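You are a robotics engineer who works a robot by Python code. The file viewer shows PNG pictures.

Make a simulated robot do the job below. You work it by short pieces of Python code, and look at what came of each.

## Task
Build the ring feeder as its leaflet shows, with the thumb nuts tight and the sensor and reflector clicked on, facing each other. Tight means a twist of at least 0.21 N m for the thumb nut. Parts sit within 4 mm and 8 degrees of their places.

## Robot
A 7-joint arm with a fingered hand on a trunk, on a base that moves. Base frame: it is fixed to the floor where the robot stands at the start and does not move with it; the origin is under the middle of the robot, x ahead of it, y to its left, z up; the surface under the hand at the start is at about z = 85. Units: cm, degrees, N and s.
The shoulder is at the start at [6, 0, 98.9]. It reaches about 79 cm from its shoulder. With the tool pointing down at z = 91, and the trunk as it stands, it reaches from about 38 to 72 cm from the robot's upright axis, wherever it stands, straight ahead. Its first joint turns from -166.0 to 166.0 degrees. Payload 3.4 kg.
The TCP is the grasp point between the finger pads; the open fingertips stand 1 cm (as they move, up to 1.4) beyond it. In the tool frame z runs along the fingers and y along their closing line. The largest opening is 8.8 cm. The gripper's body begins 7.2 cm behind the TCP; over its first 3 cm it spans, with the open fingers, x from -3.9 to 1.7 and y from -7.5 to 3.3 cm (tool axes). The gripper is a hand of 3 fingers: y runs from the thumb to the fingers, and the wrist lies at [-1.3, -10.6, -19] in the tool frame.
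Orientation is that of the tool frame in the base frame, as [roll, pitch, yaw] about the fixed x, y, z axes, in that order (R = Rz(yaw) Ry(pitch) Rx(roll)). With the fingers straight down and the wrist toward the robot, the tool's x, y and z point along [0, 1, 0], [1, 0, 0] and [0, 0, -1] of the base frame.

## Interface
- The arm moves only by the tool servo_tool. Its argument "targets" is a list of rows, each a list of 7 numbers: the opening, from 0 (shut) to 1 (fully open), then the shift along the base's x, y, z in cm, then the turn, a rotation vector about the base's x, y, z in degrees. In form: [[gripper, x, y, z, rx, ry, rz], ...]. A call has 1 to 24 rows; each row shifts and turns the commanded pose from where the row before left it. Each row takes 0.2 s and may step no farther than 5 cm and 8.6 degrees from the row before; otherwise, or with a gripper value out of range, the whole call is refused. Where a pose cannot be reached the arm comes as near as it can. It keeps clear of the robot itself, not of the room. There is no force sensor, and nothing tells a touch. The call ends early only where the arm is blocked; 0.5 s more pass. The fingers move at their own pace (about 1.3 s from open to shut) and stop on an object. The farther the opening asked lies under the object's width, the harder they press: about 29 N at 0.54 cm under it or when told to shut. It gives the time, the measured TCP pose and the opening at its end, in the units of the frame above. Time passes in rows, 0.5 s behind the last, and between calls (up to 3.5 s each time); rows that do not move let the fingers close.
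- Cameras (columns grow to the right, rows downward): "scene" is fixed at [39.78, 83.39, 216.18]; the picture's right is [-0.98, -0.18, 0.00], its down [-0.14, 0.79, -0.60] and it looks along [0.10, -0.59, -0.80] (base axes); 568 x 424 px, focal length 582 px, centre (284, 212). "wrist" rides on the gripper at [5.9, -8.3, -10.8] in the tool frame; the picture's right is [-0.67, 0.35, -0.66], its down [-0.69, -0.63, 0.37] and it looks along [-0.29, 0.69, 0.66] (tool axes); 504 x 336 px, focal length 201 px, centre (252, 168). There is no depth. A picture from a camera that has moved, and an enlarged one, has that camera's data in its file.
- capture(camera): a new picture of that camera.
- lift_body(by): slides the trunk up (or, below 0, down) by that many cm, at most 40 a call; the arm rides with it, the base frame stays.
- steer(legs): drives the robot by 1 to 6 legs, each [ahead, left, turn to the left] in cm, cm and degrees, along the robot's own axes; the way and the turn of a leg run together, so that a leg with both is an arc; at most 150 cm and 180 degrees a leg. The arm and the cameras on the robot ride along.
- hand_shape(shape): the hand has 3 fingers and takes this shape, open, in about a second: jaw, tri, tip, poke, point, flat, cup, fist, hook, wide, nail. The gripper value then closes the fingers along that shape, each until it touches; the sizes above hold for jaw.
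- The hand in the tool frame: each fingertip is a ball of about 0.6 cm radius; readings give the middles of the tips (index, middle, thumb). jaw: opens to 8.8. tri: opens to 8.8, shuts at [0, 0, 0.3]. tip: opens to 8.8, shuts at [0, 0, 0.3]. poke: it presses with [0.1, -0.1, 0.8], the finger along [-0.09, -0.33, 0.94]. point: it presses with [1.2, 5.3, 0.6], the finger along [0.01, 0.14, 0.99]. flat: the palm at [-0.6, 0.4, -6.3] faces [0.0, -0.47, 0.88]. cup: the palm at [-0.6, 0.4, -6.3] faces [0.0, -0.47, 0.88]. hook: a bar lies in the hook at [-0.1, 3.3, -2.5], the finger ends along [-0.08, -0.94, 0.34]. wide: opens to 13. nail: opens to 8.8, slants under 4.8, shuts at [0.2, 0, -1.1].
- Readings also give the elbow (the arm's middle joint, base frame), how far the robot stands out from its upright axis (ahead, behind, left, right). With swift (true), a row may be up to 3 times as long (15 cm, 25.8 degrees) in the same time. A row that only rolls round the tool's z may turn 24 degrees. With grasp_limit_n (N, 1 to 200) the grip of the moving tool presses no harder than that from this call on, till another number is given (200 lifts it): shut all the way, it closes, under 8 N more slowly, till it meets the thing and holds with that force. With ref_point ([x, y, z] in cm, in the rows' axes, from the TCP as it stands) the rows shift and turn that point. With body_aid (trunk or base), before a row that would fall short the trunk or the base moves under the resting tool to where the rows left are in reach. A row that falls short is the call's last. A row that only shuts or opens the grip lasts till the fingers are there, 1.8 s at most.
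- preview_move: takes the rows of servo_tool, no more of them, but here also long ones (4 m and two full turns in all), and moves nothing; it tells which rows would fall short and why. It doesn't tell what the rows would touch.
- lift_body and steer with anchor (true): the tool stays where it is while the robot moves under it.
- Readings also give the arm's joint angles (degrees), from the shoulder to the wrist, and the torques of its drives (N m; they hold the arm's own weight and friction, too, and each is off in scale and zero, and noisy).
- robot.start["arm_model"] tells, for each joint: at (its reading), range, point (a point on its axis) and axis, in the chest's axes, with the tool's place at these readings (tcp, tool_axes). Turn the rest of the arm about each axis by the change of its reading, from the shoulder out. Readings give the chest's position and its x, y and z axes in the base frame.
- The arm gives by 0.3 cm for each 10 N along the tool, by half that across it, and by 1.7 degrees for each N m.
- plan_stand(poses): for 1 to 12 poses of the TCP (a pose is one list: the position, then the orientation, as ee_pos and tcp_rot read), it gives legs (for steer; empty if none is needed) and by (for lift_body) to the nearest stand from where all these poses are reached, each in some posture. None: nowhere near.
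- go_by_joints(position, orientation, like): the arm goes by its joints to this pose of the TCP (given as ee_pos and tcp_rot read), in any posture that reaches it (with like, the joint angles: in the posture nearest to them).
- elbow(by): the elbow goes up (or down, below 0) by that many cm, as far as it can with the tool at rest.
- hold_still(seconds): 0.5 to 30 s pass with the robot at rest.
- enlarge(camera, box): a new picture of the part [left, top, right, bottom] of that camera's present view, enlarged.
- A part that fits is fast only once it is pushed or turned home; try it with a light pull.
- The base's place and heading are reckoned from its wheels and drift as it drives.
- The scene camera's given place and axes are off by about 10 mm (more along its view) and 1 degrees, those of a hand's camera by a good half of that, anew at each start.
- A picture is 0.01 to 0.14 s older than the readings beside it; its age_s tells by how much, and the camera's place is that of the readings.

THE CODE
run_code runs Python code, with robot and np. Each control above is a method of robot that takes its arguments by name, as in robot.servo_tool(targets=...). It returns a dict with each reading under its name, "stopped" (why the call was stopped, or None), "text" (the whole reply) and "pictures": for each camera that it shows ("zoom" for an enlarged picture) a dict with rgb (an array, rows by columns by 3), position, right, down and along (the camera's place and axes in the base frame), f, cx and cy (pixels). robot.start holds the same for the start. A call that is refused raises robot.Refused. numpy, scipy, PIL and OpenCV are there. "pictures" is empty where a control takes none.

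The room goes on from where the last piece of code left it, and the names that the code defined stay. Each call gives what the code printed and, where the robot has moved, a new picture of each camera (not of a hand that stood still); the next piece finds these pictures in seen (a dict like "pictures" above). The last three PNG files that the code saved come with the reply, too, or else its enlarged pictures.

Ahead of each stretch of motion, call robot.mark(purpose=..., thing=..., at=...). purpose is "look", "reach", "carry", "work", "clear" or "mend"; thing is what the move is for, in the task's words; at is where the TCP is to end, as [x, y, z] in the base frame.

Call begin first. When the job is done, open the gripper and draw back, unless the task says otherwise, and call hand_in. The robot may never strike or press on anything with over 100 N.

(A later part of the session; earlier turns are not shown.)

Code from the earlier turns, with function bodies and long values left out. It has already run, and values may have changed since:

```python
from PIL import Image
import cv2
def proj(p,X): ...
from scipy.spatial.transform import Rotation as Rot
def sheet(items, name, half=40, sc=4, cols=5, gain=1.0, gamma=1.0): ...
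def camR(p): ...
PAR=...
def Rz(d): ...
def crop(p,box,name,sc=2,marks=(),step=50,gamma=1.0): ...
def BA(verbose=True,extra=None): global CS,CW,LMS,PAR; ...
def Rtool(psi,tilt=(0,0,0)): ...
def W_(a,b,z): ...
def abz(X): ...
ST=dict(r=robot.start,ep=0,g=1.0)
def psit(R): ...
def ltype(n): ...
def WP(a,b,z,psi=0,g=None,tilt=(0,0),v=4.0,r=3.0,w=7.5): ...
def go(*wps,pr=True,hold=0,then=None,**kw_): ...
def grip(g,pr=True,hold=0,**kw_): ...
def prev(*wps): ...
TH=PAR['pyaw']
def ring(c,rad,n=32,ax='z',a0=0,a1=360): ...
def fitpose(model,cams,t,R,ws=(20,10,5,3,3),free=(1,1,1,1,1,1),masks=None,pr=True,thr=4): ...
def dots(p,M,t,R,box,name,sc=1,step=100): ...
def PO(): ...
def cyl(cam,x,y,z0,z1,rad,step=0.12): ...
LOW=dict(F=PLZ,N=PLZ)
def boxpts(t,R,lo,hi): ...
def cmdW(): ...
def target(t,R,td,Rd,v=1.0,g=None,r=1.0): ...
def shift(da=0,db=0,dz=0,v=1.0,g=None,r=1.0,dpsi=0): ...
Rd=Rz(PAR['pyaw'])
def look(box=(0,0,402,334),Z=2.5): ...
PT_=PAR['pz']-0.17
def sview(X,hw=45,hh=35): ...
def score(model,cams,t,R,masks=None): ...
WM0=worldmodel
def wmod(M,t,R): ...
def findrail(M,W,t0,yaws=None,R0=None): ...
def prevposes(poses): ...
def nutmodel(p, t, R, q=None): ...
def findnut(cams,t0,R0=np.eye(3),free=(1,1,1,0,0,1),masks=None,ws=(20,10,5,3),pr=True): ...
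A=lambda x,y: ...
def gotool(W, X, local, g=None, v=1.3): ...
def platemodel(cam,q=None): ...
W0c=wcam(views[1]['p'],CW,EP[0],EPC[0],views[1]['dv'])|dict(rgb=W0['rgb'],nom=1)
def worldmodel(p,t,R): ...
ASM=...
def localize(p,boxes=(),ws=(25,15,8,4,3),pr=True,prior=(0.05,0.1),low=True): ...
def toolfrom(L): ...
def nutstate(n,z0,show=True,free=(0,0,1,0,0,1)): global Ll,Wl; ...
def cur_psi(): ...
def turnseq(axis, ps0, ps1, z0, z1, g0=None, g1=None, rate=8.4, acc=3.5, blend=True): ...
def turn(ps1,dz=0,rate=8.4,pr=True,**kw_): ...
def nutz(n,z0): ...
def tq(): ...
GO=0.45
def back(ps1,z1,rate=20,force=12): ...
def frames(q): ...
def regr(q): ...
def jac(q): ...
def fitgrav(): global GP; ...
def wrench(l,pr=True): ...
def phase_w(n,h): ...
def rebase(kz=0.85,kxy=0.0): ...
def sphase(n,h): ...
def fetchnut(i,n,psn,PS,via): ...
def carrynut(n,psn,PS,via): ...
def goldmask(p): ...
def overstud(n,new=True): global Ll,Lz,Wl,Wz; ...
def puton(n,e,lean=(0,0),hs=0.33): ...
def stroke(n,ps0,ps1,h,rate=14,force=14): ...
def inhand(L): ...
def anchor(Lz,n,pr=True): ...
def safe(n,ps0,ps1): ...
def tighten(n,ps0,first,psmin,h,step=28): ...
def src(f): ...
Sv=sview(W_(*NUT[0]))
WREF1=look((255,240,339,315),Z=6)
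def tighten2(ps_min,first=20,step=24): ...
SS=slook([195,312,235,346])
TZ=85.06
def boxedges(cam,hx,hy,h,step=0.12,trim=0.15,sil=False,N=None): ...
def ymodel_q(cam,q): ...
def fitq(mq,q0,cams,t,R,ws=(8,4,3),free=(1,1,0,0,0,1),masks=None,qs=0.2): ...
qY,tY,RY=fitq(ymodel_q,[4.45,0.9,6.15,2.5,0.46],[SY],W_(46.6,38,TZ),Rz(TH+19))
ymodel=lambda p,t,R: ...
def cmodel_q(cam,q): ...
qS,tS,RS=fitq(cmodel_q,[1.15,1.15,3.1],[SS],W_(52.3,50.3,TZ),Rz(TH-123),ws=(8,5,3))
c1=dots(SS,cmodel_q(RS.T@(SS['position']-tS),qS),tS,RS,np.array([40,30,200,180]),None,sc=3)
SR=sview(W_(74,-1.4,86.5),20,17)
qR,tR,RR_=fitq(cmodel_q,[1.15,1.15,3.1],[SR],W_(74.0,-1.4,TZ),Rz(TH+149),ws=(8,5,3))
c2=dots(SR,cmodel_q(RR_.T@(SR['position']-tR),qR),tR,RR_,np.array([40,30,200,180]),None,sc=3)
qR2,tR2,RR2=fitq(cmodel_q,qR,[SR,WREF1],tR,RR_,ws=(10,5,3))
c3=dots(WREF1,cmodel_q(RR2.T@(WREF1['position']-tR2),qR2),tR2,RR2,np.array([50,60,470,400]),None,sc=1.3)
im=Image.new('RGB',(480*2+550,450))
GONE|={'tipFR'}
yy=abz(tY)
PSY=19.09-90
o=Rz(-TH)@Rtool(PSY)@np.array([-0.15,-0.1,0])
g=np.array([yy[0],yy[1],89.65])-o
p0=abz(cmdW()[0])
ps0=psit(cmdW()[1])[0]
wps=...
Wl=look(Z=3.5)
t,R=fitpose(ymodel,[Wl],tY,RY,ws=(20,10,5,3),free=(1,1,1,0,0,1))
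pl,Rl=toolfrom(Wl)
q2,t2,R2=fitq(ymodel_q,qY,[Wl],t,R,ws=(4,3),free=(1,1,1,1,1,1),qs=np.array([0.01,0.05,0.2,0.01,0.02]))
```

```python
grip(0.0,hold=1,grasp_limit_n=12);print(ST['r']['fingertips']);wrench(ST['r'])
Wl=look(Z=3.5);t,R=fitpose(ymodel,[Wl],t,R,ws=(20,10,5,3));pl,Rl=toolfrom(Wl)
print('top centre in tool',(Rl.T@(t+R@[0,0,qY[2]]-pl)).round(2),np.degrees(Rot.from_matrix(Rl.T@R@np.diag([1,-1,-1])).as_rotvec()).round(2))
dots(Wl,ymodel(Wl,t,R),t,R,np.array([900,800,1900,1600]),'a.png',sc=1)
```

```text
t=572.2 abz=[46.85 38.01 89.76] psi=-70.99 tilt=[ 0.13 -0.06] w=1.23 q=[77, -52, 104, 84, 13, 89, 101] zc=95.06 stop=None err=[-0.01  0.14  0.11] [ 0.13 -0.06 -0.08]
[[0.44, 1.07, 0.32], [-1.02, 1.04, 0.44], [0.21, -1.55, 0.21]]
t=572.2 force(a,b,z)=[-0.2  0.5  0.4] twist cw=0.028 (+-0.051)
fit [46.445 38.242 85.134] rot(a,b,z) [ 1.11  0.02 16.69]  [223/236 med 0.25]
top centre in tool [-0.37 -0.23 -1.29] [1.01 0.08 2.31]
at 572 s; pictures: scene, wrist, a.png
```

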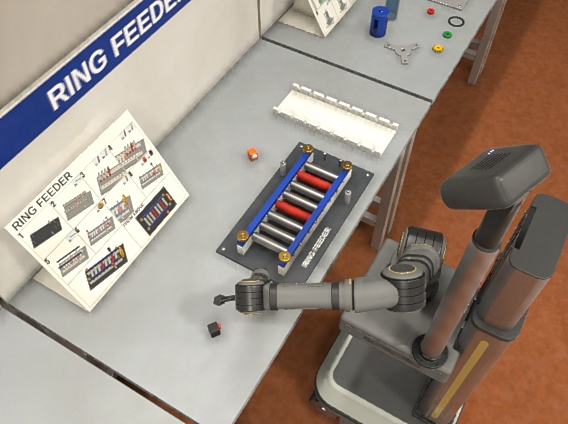

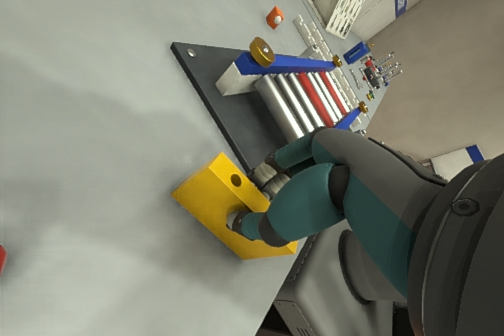

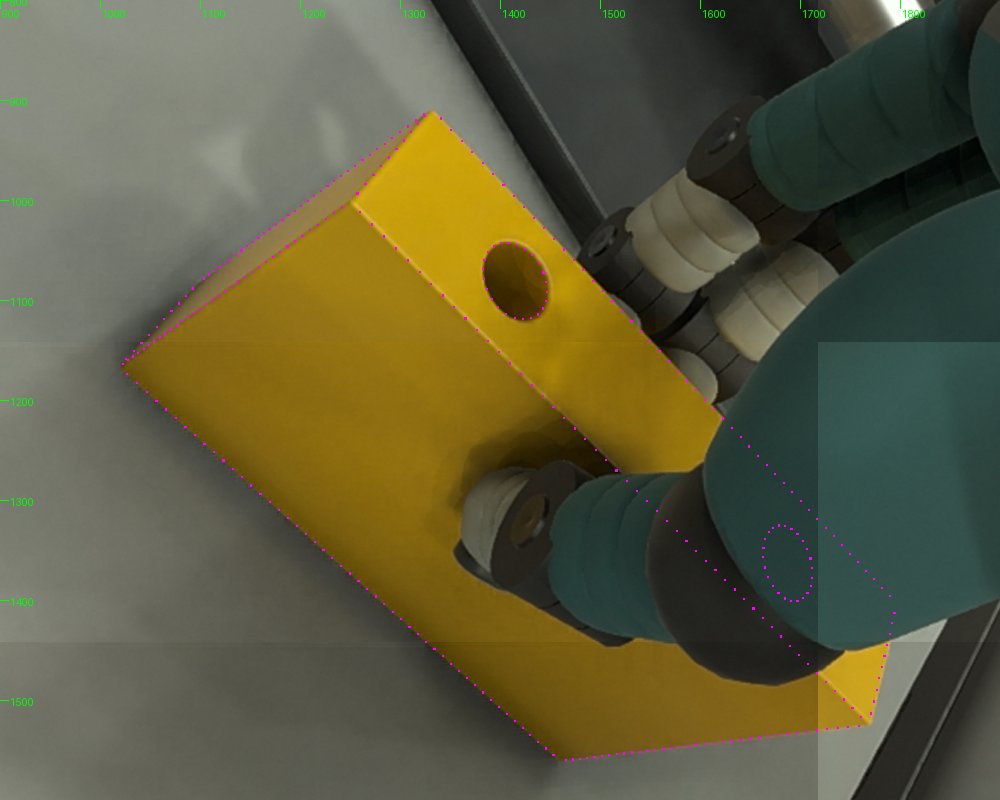

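```python
rebase(0.8,0.8)
PS=-87.7;DOW=0.5*(abz(LMS['dowF'])+abz(LMS['dowN']));print(DOW)
o=Rz(-TH)@Rtool(PS)@np.array([-0.37,-0.23,-1.29]);g=np.array([DOW[0],DOW[1],89.9+qY[2]])-o
p0=abz(cmdW()[0])
robot.mark(purpose='carry',thing='yellow stop',at=W_(g[0],g[1],90.7).tolist())
wps=[WP(p0[0],p0[1],100.3,PSY,v=2.5,r=3.0),WP(g[0],g[1]-0.2,100.3,PS,r=3.0,v=3.5),WP(*g,PS,v=1.6)]
prev(*wps);go(*wps);wrench(ST['r']);print(ST['r']['fingertips'])
def ystate(t0=None,R0=None,show=True,new=True):
    global Wl,Ll,Sv
    if new: Wl=look(Z=4)
    pl,Rl=toolfrom(Wl)
    if t0 is None: t0=pl+Rl@YT;R0=Rl@YR
    best=None
    for tl in (0,3,-3,6,-6,10,-10):
        Rk=R0@Rot.from_rotvec(np.radians([tl,0,0])).as_matrix();c=t0+R0@[0,0,4.4];tk=c-Rk@[0,0,4.4]
        t,R=fitpose(ymodel,[Wl],tk,Rk,ws=(25,12,5,3),pr=False);sc=score(ymodel,[Wl],t,R)[0]
        if best is None or sc>best[0]: best=(sc,t,R)
        if sc>0.88: break
    sc,t,R=best
    Ll=localize(Wl,[boxpts(t,R,(-4.5,-.9,0),(4.5,.9,5.9))]);D=camR(Ll)@camR(Wl).T;t=Ll['position']+D@(t-Wl['position']);R=D@R
    pl,Rl=toolfrom(Ll);print('score',round(sc,2),'bottom in tool',(Rl.T@(t-pl)).round(2),'rot',np.degrees(Rot.from_matrix(Rz(-TH)@R).as_rotvec()).round(2))
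    for n,s in (('dowF',1),('dowN',-1)): print(' ',n,(Rz(-TH)@(t+R@[2.5*s,0,0]-LMS[n])).round(3))
    Sv=sview(t+[0,0,2],40,32)
    if show:
        X=np.vstack([ymodel(Ll,t,R)[:,:3]@R.T+t,Ll['used']]);c1=dots(Ll,X,np.zeros(3),np.eye(3),np.array([700,500,2100,1900]),None,sc=0.65)
        c2=dots(Sv,ymodel(Sv,t,R),t,R,np.array([60,20,420,370]),None,sc=2)
        im=Image.new('RGB',(910+720,910));im.paste(c1,(0,0));im.paste(c2,(910,0));im.save('a.png')
    return t,R
YT=Rl.T@(t-pl);YR=Rl.T@R
t,R=ystate()
```

```text
[ 52.3962567  -10.86691762  89.09418741]
23 rows; every row is in reach
fingertips at the last pose, as now bent (base frame): [[46.0, -30.1, 94.1], [44.6, -29.5, 94.0], [46.4, -27.5, 94.2]]
t=577.4 abz=[ 52.81 -11.27  94.54] psi=-87.49 tilt=[ 0.1 -0.1] w=1.16 q=[84, 10, 72, 106, -49, 68, 92] zc=94.85 stop=None err=[ 0.04 -0.19  0.02] [ 0.11 -0.09  0.21]
t=577.4 force(a,b,z)=[-0.2  0.1  0.6] twist cw=-0.026 (+-0.051)
[[0.53, 1.03, 0.28], [-0.99, 0.89, 0.3], [-0.01, -1.52, 0.29]]
loc shift [ 0.167 -0.016 -0.022] [ 0.03 -0.11  0.09] [120/146 med 0.38]
score 0.97 bottom in tool [-0.35 -0.35  4.61] rot [ 0.78 -0.75 -1.29]
  dowF [ 0.228 -0.058  0.867]
  dowN [0.226 0.055 0.803]
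at 577 s; pictures: scene, wrist, a.png
```

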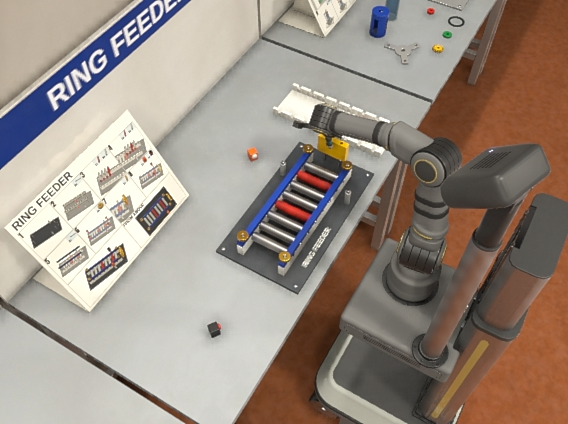

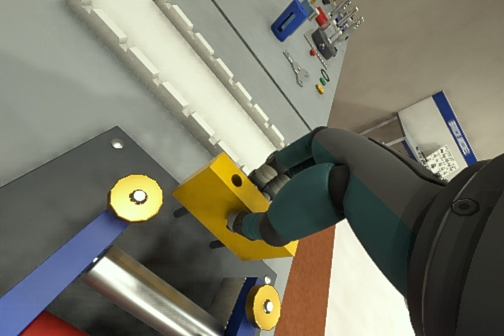

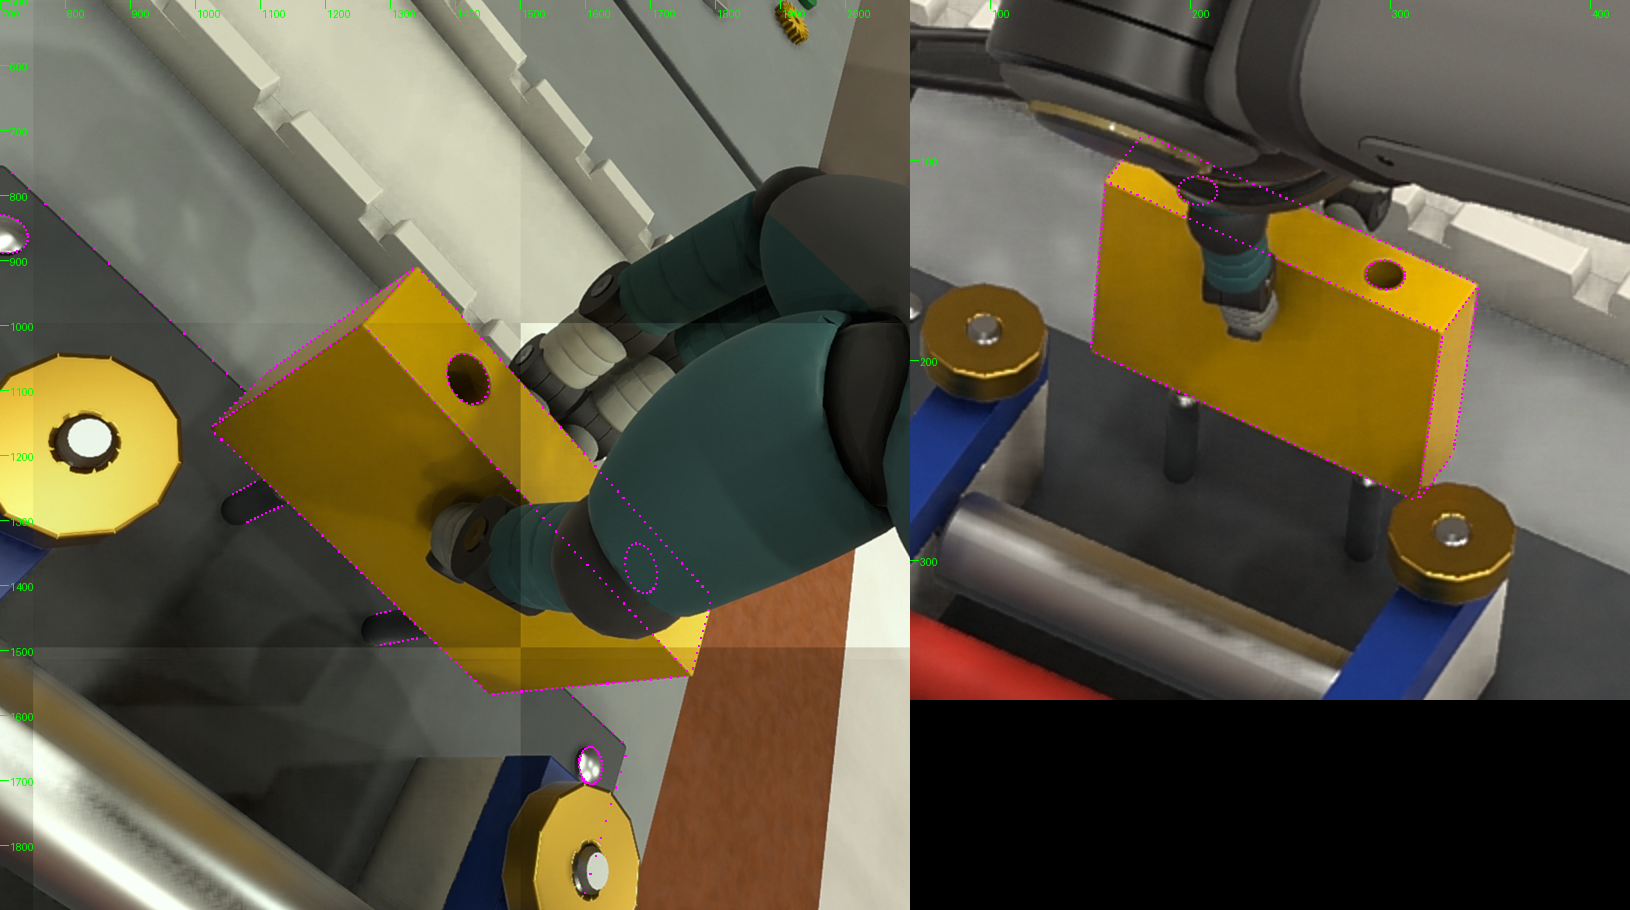

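```python
def ymask(p):
    def f(M,U):
        G=cv2.GaussianBlur(p['rgb'],(0,0),1.0).astype(int);y=((G[...,0]-G[...,2]>60)&(G[...,0]>G[...,1])).astype(np.uint8);y=cv2.dilate(y,np.ones((7,7),np.uint8))
        I=np.clip(np.round(U).astype(int),0,[p['rgb'].shape[1]-1,p['rgb'].shape[0]-1]);return y[I[:,1],I[:,0]]>0
    return f
t,R=fitpose(ymodel,[Ll,Sv],t,R,ws=(5,3),masks=[None,ymask(Sv)])
for n,s in (('dowF',1),('dowN',-1)): print(' ',n,(Rz(-TH)@(t+R@[2.5*s,0,0]-LMS[n])).round(3))
YT=toolfrom(Ll)[1].T@(t-toolfrom(Ll)[0]);YR=toolfrom(Ll)[1].T@R
RD0=Rz(PAR['pyaw']);print(PAR['pyaw'],TH)
Ry0=Rz(np.degrees(np.arctan2(*(LMS['dowF']-LMS['dowN'])[[1,0]])));cD=0.5*(LMS['dowF']+LMS['dowN'])
go(target(t,R,cD+[0,0,0.35],Ry0,v=0.3,r=0.1),target(t,R,cD+[0,0,-0.55],Ry0,v=0.3));wrench(ST['r'])
t,R=ystate()
```

```text
fit [ 52.621 -10.87   89.917] rot(a,b,z) [ 0.77 -0.66 -1.41]  [223/234 med 0.30] [259/286 med 0.29]
  dowF [ 0.226 -0.065  0.851]
  dowN [0.224 0.059 0.795]
-20.79269106893014 -20.79269106893014
t=579.2 abz=[ 52.58 -11.19  93.24] psi=-86.59 tilt=[-0.84  0.65] w=1.16 q=[82, 10, 70, 109, -51, 66, 94] zc=94.85 stop=None err=[-0.02 -0.18  0.09] [-0.07 -0.   -0.3 ]
t=579.2 force(a,b,z)=[ 0.  -0.1  1. ] twist cw=0.066 (+-0.051)
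loc shift [0.134 0.003 0.026] [ 0.01 -0.1   0.15] [93/110 med 0.34]
score 1.0 bottom in tool [-0.35 -0.37  4.61] rot [-0.07 -0.06 -0.16]
  dowF [-0.009 -0.013 -0.525]
  dowN [-0.012  0.001 -0.53 ]
at 579 s; pictures: scene, wrist, a.png
```

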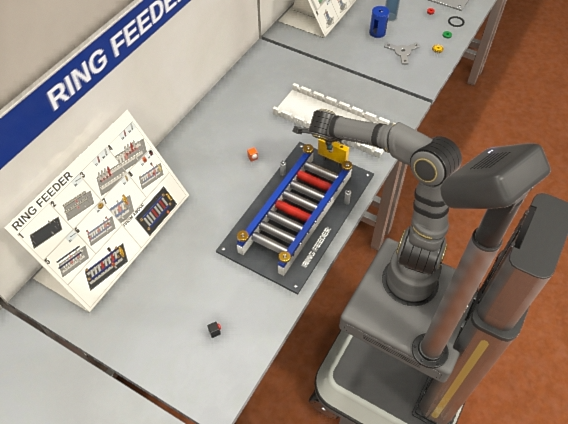

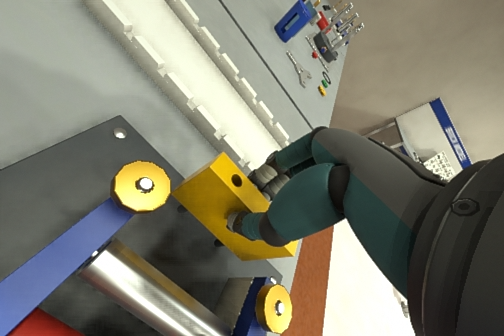

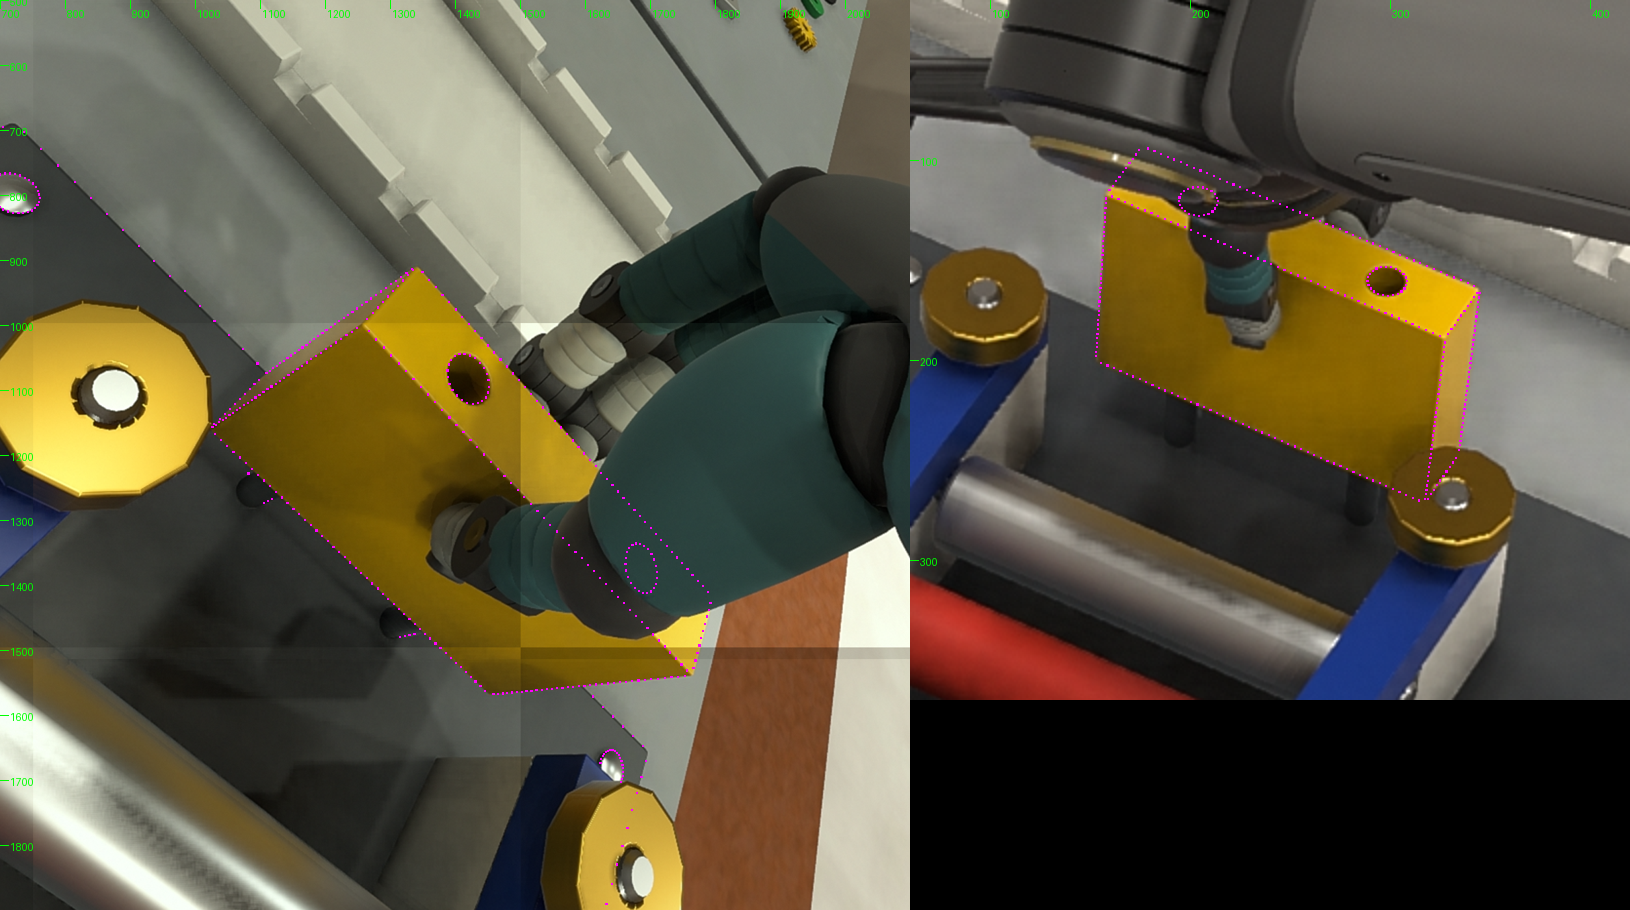

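```python
robot.mark(purpose='work',thing='yellow stop',at=(cmdW()[0]+[0,0,-2.7]).tolist())
go(shift(0,0,-2.2,v=0.8,r=0.2),shift(0,0,-2.72,v=0.3));wrench(ST['r']);print(ST['r']['fingertips'])
t,R=ystate();print(abz(t),PT_)
```

```text
t=580.5 abz=[ 52.74 -11.12  90.59] psi=-86.48 tilt=[-0.94  0.64] w=1.18 q=[79, 13, 68, 111, -56, 65, 99] zc=94.87 stop=None err=[ 0.13 -0.11  0.16] [-0.17 -0.01 -0.2 ]
t=580.5 force(a,b,z)=[ 0.3  0.8 -5.6] twist cw=0.052 (+-0.051)
[[0.53, 1.03, 0.28], [-0.99, 0.89, 0.3], [-0.01, -1.52, 0.29]]
loc shift [ 0.088 -0.026  0.071] [-0.05 -0.1   0.05] [69/71 med 0.27]
score 0.84 bottom in tool [-0.34 -0.37  4.55] rot [-0.01 -0.21 -0.18]
  dowF [ 4.600e-02 -2.000e-03 -2.947e+00]
  dowN [ 0.042  0.013 -2.966]
[ 52.44013398 -10.8614908   86.13774929] 86.06434369894339
at 581 s; pictures: scene, wrist, a.png
```

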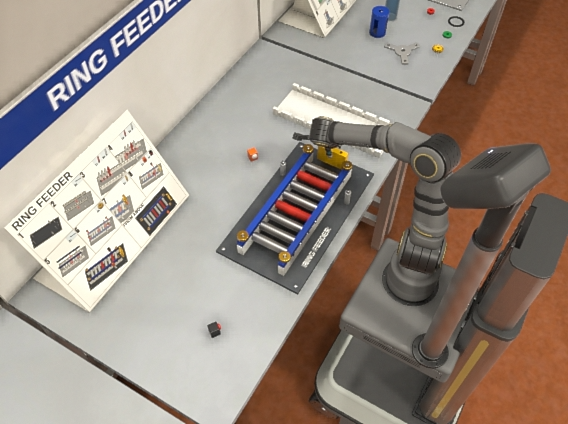

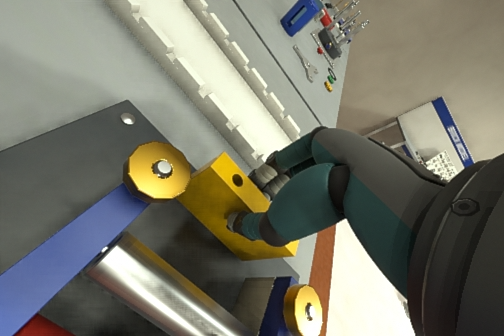

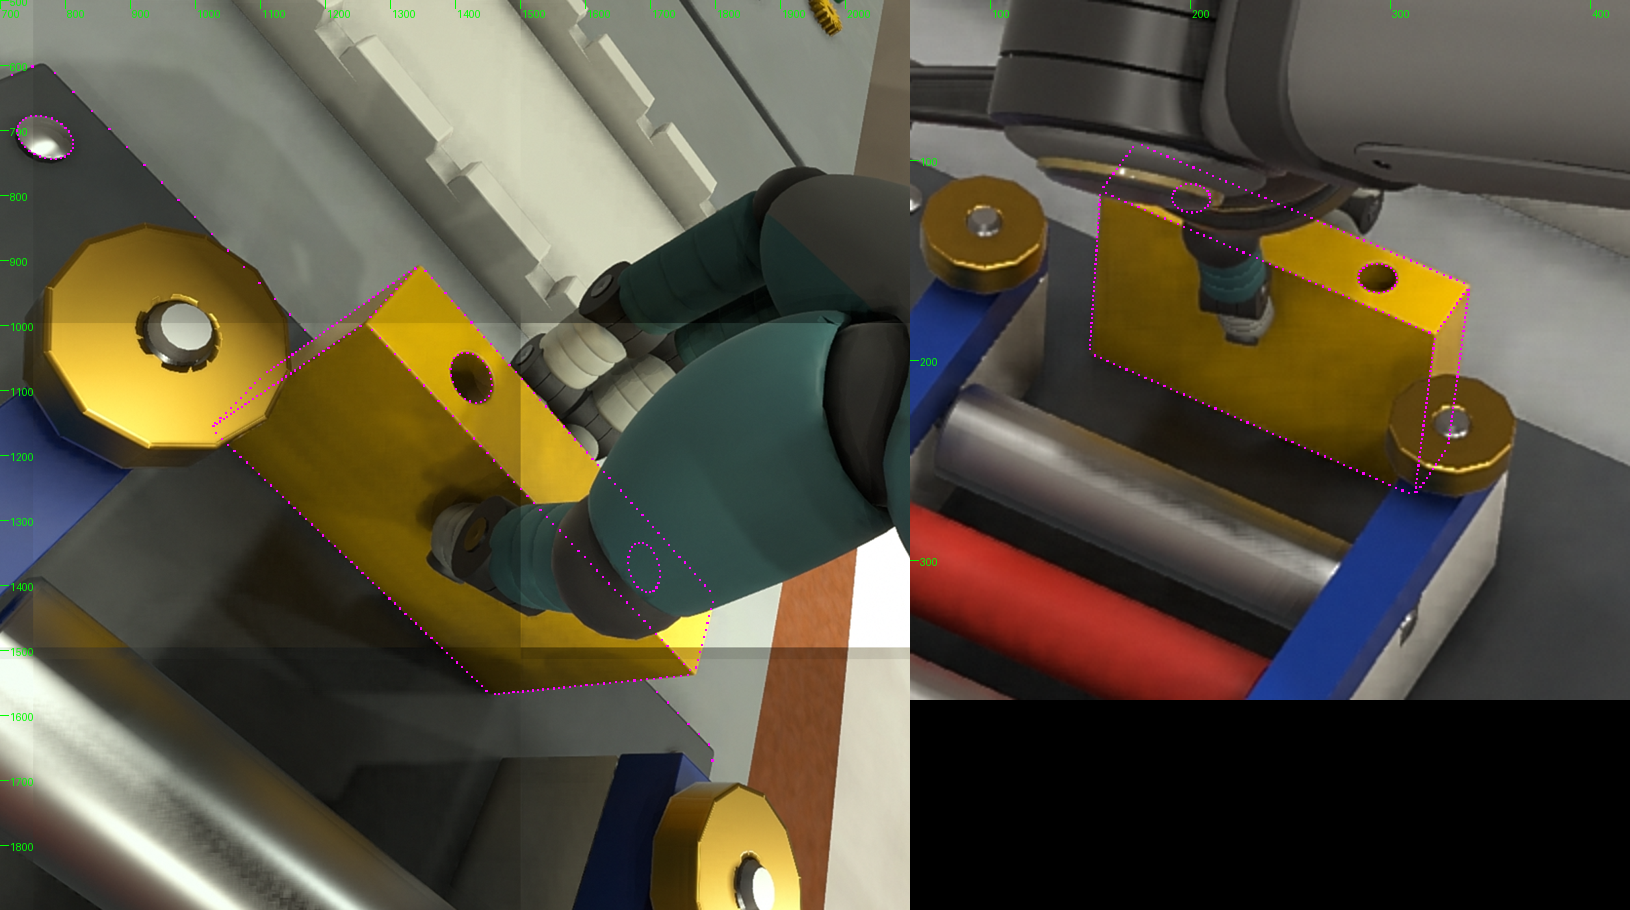

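```python
t2,R2=fitpose(ymodel,[Sv],np.r_[cD[:2],86.1],Ry0,ws=(5,3),free=(1,0,1,0,0,0),masks=[ymask(Sv)])
def rbox(cam,hx,hy,h,rr,N=(14,14,18)):
    c=np.array(cam)-[0,0,rr];M=boxedges(c,hx-rr,hy-rr,h-2*rr,trim=0.08,sil=True,N=N);M[:,2]+=rr
    n=np.cross(M[:,3:],cam-M[:,:3]);n/=np.linalg.norm(n,axis=1)[:,None];out=(M[:,:3]-[0,0,h/2])*(1-np.abs(M[:,3:]));n*=np.sign((n*out).sum(1))[:,None]
    M[:,:3]+=rr*n;return M
def cq(cam,q): return rbox(cam,q[0],q[0],q[1],0.15)
Wr=WREF1
qR2,tR2,RR2=fitq(cq,[1.2,3.1],[Wr],tR+Rz(TH)@[-0.1,-0.15,0],RR_,ws=(12,8,4,3))
c3=dots(Wr,cq(RR2.T@(Wr['position']-tR2),qR2),tR2,RR2,np.array([50,60,470,400]),None,sc=1.3)
qR,tR,RR_=fitq(cq,[1.2,3.1],[SR],tR,RR_,ws=(5,3))
c2=dots(SR,cq(RR_.T@(SR['position']-tR),qR),tR,RR_,np.array([40,30,200,180]),None,sc=3)
qS,tS,RS=fitq(cq,qR,[SS],W_(52.27,50.3,TZ),RS,ws=(6,4,3),qs=0.03)
c1=dots(SS,cq(RS.T@(SS['position']-tS),qS),tS,RS,np.array([40,30,200,180]),None,sc=3)
im=Image.new('RGB',(480*2+550,450));im.paste(c1,(0,0));im.paste(c2,(480,0));im.paste(c3,(960,0));im.save('a.png')
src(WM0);print(PAR)
it=[]
for k in ['W1c','W2c','L4','W6x','W0c']:
    p=globals()[k]
    for n in ('postF','postN'):
        u=proj(p,LMS[n]);d=np.linalg.norm(LMS[n]-p['position'])
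        if 0<u[0]<p['rgb'].shape[1] and 0<u[1]<p['rgb'].shape[0] and (LMS[n]-p['position'])@p['along']>0: it.append((k+n+' %.0f'%d,p,*u))
sheet(it,'b.png',half=90,sc=2,cols=4)
```

```text
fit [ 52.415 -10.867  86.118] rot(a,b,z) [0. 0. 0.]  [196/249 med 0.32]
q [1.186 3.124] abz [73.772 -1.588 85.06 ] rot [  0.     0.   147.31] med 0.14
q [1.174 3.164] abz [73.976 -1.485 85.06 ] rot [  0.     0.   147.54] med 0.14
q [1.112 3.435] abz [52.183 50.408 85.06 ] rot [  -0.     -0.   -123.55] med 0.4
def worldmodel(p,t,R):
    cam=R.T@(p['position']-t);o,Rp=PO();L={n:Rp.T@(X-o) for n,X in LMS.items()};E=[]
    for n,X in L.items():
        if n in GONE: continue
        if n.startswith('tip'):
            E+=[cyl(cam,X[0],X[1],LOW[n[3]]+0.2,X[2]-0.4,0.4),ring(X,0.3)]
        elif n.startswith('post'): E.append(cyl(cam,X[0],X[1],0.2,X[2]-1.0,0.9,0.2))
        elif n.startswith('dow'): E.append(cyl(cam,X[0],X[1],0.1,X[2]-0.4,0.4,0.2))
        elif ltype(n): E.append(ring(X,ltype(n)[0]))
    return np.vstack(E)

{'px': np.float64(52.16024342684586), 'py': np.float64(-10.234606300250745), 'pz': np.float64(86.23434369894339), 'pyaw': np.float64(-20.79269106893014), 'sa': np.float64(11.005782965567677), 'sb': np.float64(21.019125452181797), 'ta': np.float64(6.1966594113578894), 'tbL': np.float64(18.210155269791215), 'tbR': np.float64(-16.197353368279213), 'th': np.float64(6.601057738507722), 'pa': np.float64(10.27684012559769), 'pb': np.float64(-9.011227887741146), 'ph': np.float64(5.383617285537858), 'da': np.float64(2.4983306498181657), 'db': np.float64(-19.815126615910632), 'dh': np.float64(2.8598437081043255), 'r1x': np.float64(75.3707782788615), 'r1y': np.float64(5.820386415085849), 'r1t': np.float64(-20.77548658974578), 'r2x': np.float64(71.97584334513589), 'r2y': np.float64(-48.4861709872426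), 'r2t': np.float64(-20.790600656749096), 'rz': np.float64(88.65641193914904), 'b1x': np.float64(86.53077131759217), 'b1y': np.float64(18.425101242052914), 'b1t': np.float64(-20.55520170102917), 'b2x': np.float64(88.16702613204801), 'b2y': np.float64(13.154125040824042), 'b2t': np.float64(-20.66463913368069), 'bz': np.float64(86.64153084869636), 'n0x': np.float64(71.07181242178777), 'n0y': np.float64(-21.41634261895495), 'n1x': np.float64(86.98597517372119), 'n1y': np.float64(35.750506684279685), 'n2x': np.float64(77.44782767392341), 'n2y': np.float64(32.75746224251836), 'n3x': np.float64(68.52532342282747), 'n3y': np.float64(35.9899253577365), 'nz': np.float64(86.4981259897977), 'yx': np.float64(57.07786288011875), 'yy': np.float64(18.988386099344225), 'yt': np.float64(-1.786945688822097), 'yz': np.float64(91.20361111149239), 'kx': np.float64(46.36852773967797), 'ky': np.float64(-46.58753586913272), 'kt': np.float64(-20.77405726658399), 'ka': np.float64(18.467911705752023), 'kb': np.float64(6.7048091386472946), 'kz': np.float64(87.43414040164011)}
at 581 s; pictures: a.png, b.png
```

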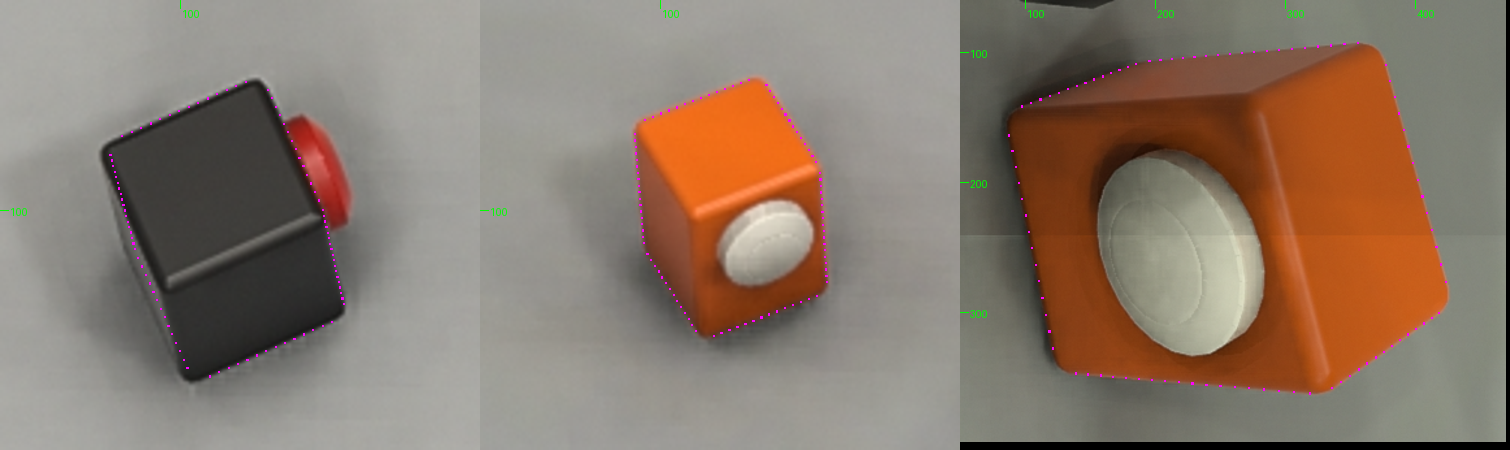

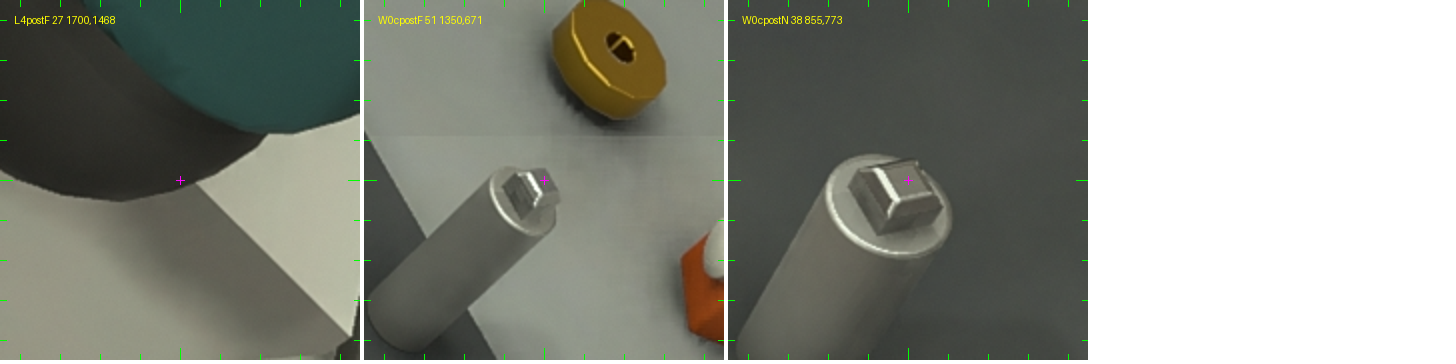

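```python
CH=3.16;CW2=1.185
cmodel=lambda p,t,R: rbox(R.T@(p['position']-t),CW2,CW2,CH,0.15)
tS,RS=fitpose(cmodel,[SS],W_(52.28,50.33,TZ),RS,ws=(6,4),free=(1,1,0,0,0,1),masks=[lambda M,U:U[:,0]>99-0*U[:,1]])
c1=dots(SS,cmodel(SS,tS,RS),tS,RS,np.array([40,30,200,180]),None,sc=3)
def pq(cam,q):
    zs,hw,zt=q
    M=boxedges(cam-[0,0,zs],hw,hw,zt-zs,trim=0.08,N=(8,8,4));M[:,2]+=zs
    az=np.degrees(np.arctan2(cam[1],cam[0]))
    return np.vstack([cyl(cam,0,0,-4,-1.2,0.9,0.2),ring((0,0,zs),0.86,24,a0=az-110,a1=az+110),M])
SPN=sview(LMS['postN'],14,14);SPF=sview(LMS['postF'],14,14)
im=Image.new('RGB',(480*4,960));im.paste(c1,(0,0))
q=[-0.75,0.48,-0.17]
for i,(p,n) in enumerate([(W0c,'postN'),(W0c,'postF'),(SPN,'postN'),(SPF,'postF')]):
    t=LMS[n];u=proj(p,t).astype(int);hw=60 if 'nom' in p else 40
    c=dots(p,pq(Rd.T@(p['position']-t),q),t,Rd,np.array([u[0]-hw,u[1]-hw+10,u[0]+hw,u[1]+hw+10]),None,sc=240/hw);im.paste(c,(480*i,480))
    if i>0: im.paste(crop(p,(u[0]-hw,u[1]-hw+10,u[0]+hw,u[1]+hw+10),None,sc=240/hw),(480*i,0))
im.save('a.png')
```

```text
fit [52.273 50.417 85.06 ] rot(a,b,z) [  -0.     -0.   -124.05]  [53/54 med 0.15]
at 581 s; pictures: a.png
```

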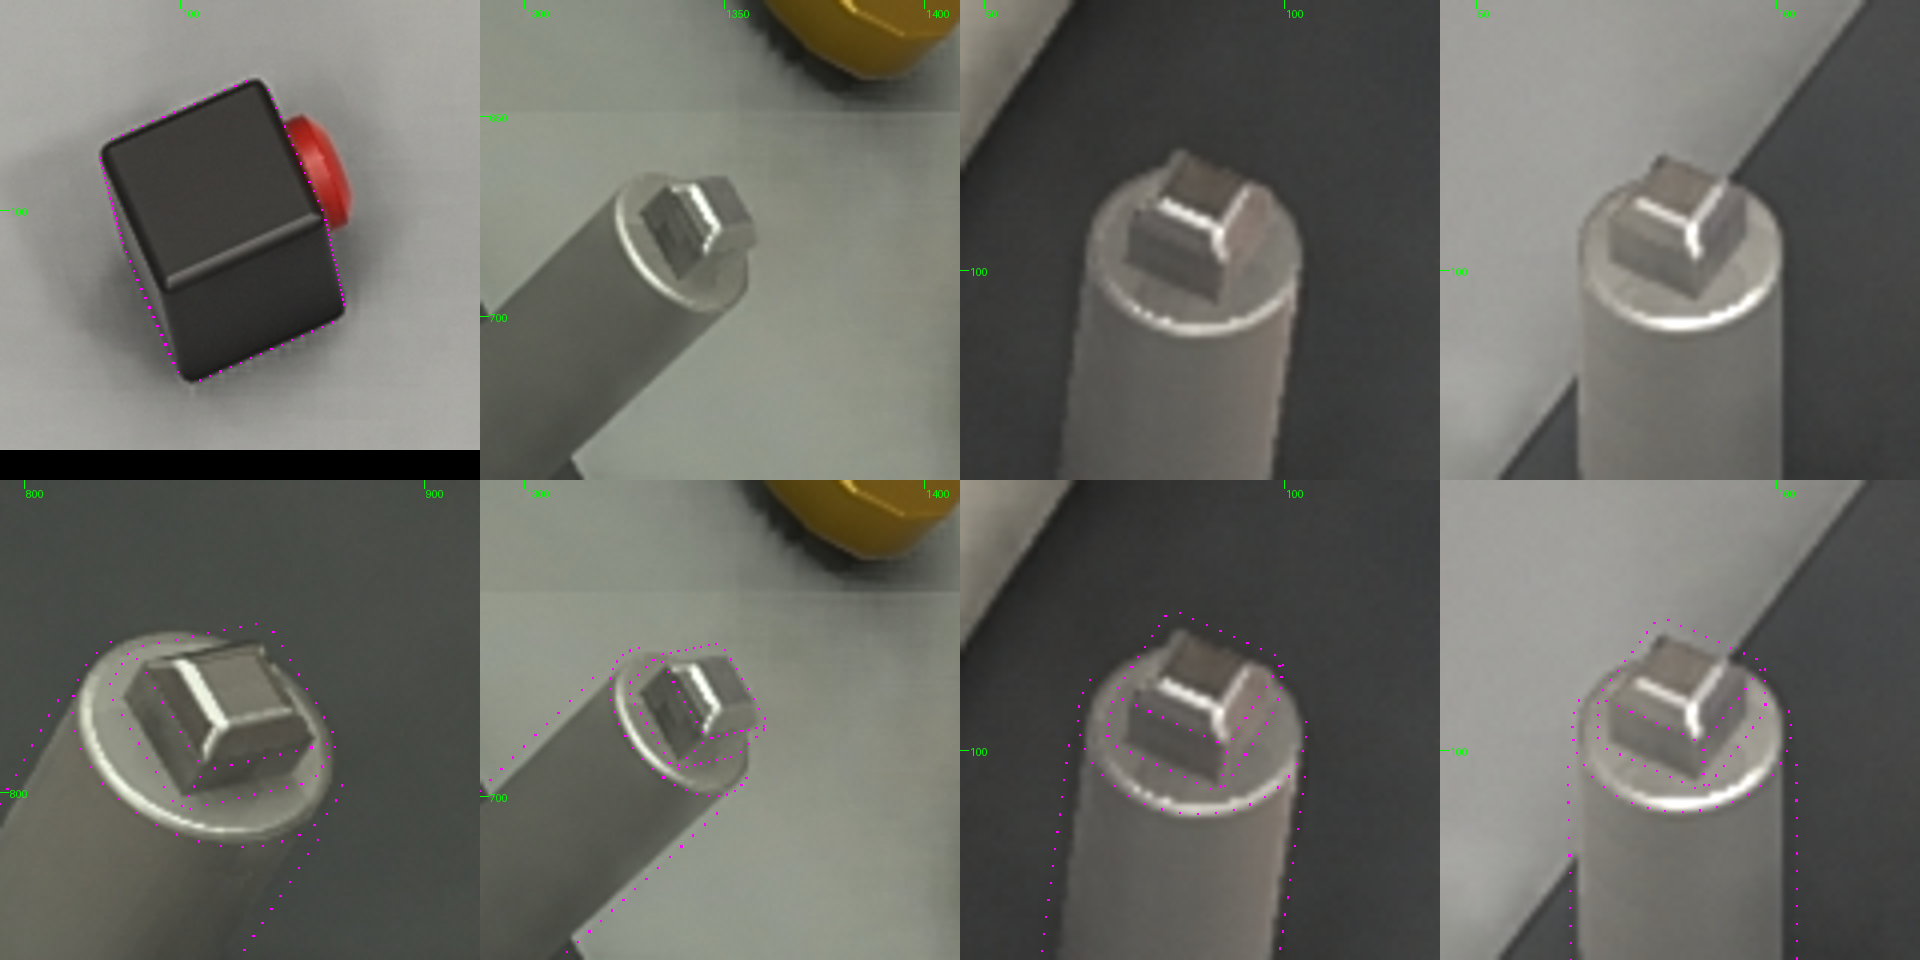

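```python
def pq(cam,q):
    rad,zs,hw=q;az=np.degrees(np.arctan2(cam[1],cam[0]));E=[]
    d=-cam[:2];D=np.linalg.norm(d);d=d/D;n=np.array([-d[1],d[0]])
    for s in (-1,1):
        c=-d*rad**2/D+s*n*rad*np.sqrt(1-(rad/D)**2);zz=np.linspace(-4.5,-1.0,18);E.append(np.c_[np.tile(c,(18,1)),zz,np.tile([0,0,1.],(18,1))])
    E.append(ring((0,0,zs-0.05),rad-0.01,14,a0=az+70,a1=az+125));E.append(ring((0,0,zs-0.05),rad-0.01,14,a0=az-125,a1=az-70))
    sx,sy=np.sign(cam[:2]);u=np.linspace(-0.3,0.3,7)
    E.append(np.c_[np.full(7,sx*hw),u,np.full(7,zs),np.tile([0,1.,0],(7,1))]);E.append(np.c_[u,np.full(7,sy*hw),np.full(7,zs),np.tile([1.,0,0],(7,1))])
    return np.vstack(E)
SPN=sview(LMS['postN']-[0,0,2],14,20);SPF=sview(LMS['postF']-[0,0,2],14,20)
im=Image.new('RGB',(480*4,480));PP={}
for j,(n,Sx) in enumerate((('postN',SPN),('postF',SPF))):
    q,t,R=fitq(pq,[0.8,-0.72,0.4],[W0c,Sx],LMS[n],Rd,ws=(2.5,2),free=(1,1,0,0,0,0));PP[n]=(q,t);print(n,abz(LMS[n]).round(3))
    for i,p in enumerate((W0c,Sx)):
        u=proj(p,t).astype(int);hw=60 if 'nom' in p else 40
        im.paste(dots(p,pq(Rd.T@(p['position']-t),q),t,Rd,np.array([u[0]-hw,u[1]-hw+10,u[0]+hw,u[1]+hw+10]),None,sc=240/hw),(480*(2*j+i),0))
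im.save('a.png')
```

```text
q [ 0.801 -0.754  0.402] abz [ 4.2086e+01 -5.4000e-02  9.1618e+01] rot [0. 0. 0.] med 0.32
postN [ 4.2119e+01 -6.3000e-02  9.1618e+01]
q [ 0.809 -0.726  0.425] abz [ 6.2707e+01 -6.9000e-02  9.1618e+01] rot [0. 0. 0.] med 0.34
postF [ 6.2673e+01 -6.3000e-02  9.1618e+01]
at 581 s; pictures: a.png
```

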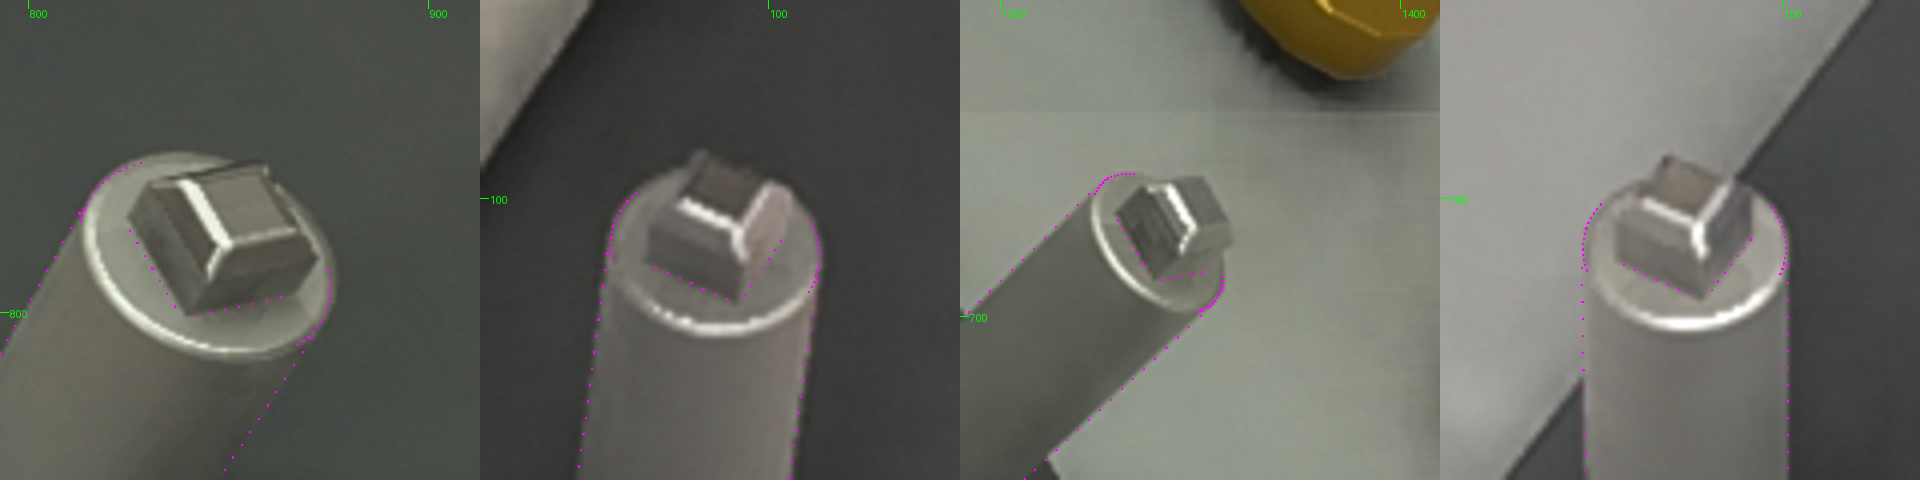

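```python
LMS['postF']=W_(62.70,-0.065,91.618);LMS['postN']=W_(42.092,-0.06,91.618);ZS=90.87
def WM0(p,t,R):
    cam=R.T@(p['position']-t);o,Rp=PO();L={n:Rp.T@(X-o) for n,X in LMS.items()};E=[]
    for n,X in L.items():
        if n in GONE: continue
        if n.startswith('tip'):
            E+=[cyl(cam,X[0],X[1],LOW[n[3]]+0.2,X[2]-0.4,0.4),ring(X,0.3)]
        elif n.startswith('post'): E.append(cyl(cam,X[0],X[1],0.2,X[2]-1.0,0.8,0.15))
        elif n.startswith('dow'): E.append(cyl(cam,X[0],X[1],0.1,X[2]-0.4,0.4,0.2))
        elif ltype(n): E.append(ring(X,ltype(n)[0]))
    return np.vstack(E)
GONE|={'dowF','dowN'}
print(len(ASM));ASM.append(boxpts(np.r_[cD[:2],86.06],Ry0,(-4.5,-.9,0),(4.5,.9,6.0)))
for n in ('FR','FL','NR','NL'): ASM.append(boxpts(LMS['tip'+n],np.eye(3),(-1.4,-1.4,-1.3),(1.4,1.4,0)))
robot.mark(purpose='clear',thing='yellow stop',at=(cmdW()[0]+[0,0,6]).tolist())
grip(0.42);rebase(0.8,0.8)
ss=abz(tS);PSS=-124.05+90;o=Rz(-TH)@Rtool(PSS)@np.array([-0.15,-0.15,0]);g=np.array([ss[0]-0.12,ss[1]+0.05,TZ+1.9])-o
p0=abz(cmdW()[0]);ps0=psit(cmdW()[1])[0]
robot.mark(purpose='reach',thing='sensor',at=W_(*g).tolist())
wps=[WP(p0[0],p0[1],97.0,ps0,v=2.5,r=2.5),WP(52.4,22,98.0,(ps0+PSS)/2,0.52,r=8),WP(g[0],g[1]-0.6,95.0,PSS,r=3.8),WP(*g,PSS,v=1.8)]
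prev(*wps);go(*wps);wrench(ST['r'])
def cubefit(W,t0,R0,free=(1,1,1,1,1,1)):
    best=None;rs=np.random.RandomState(0)
    for k in range(14):
        tk=t0+(rs.randn(3)*0.15 if k else 0)*np.array(free[:3]);Rk=R0@Rz(rs.randn()*3 if k else 0)
        t,R=fitpose(cmodel,[W],tk,Rk,ws=(25,12,5,3),free=free,pr=False);sc=score(cmodel,[W],t,R)[0]
        if best is None or sc>best[0]+0.005: best=(sc,t,R)
        if sc>0.95: break
    return best
Wz=look((195,150,300,255),Z=6);sc,t,R=cubefit(Wz,tS,RS,(1,1,1,0,0,1));pl,Rl=toolfrom(Wz)
print(sc,abz(t).round(2),'bottom centre in tool',(Rl.T@(t-pl)).round(2),'lens dir in tool',np.degrees(np.arctan2(*(Rl.T@R[:,0])[[1,0]])).round(2),ST['r']['fingertips'])
dots(Wz,cmodel(Wz,t,R),t,R,np.array([0,0,630,630]),'a.png',sc=1.5)
```

```text
3
t=582.6 abz=[ 52.53 -11.09  90.34] psi=-86.49 tilt=[-0.75  0.76] w=3.63 q=[79, 13, 68, 112, -56, 65, 100] zc=94.85 stop=None err=[-0.07 -0.08 -0.09] [ 0.02  0.11 -0.2 ]
24 rows; every row is in reach
fingertips at the last pose, as now bent (base frame): [[68.5, 27.5, 86.7], [67.3, 26.6, 86.7], [65.1, 31.2, 86.7]]
t=588.3 abz=[52.41 50.66 86.86] psi=-34.29 tilt=[-0.28 -0.05] w=4.51 q=[93, -59, 122, 57, 10, 77, 82] zc=94.98 stop=None err=[ 0.04  0.15 -0.1 ] [-0.28 -0.06 -0.24]
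t=588.3 force(a,b,z)=[ 0.2 -0.   0.5] twist cw=-0.041 (+-0.051)
1.0 [52.19 50.31 84.92] bottom centre in tool [-0.41 -0.04  1.98] lens dir in tool 179.32 [[0.44, 2.9, 0.31], [-0.94, 2.86, 0.39], [-0.02, -2.93, 0.3]]
at 588 s; pictures: scene, wrist, a.png
```

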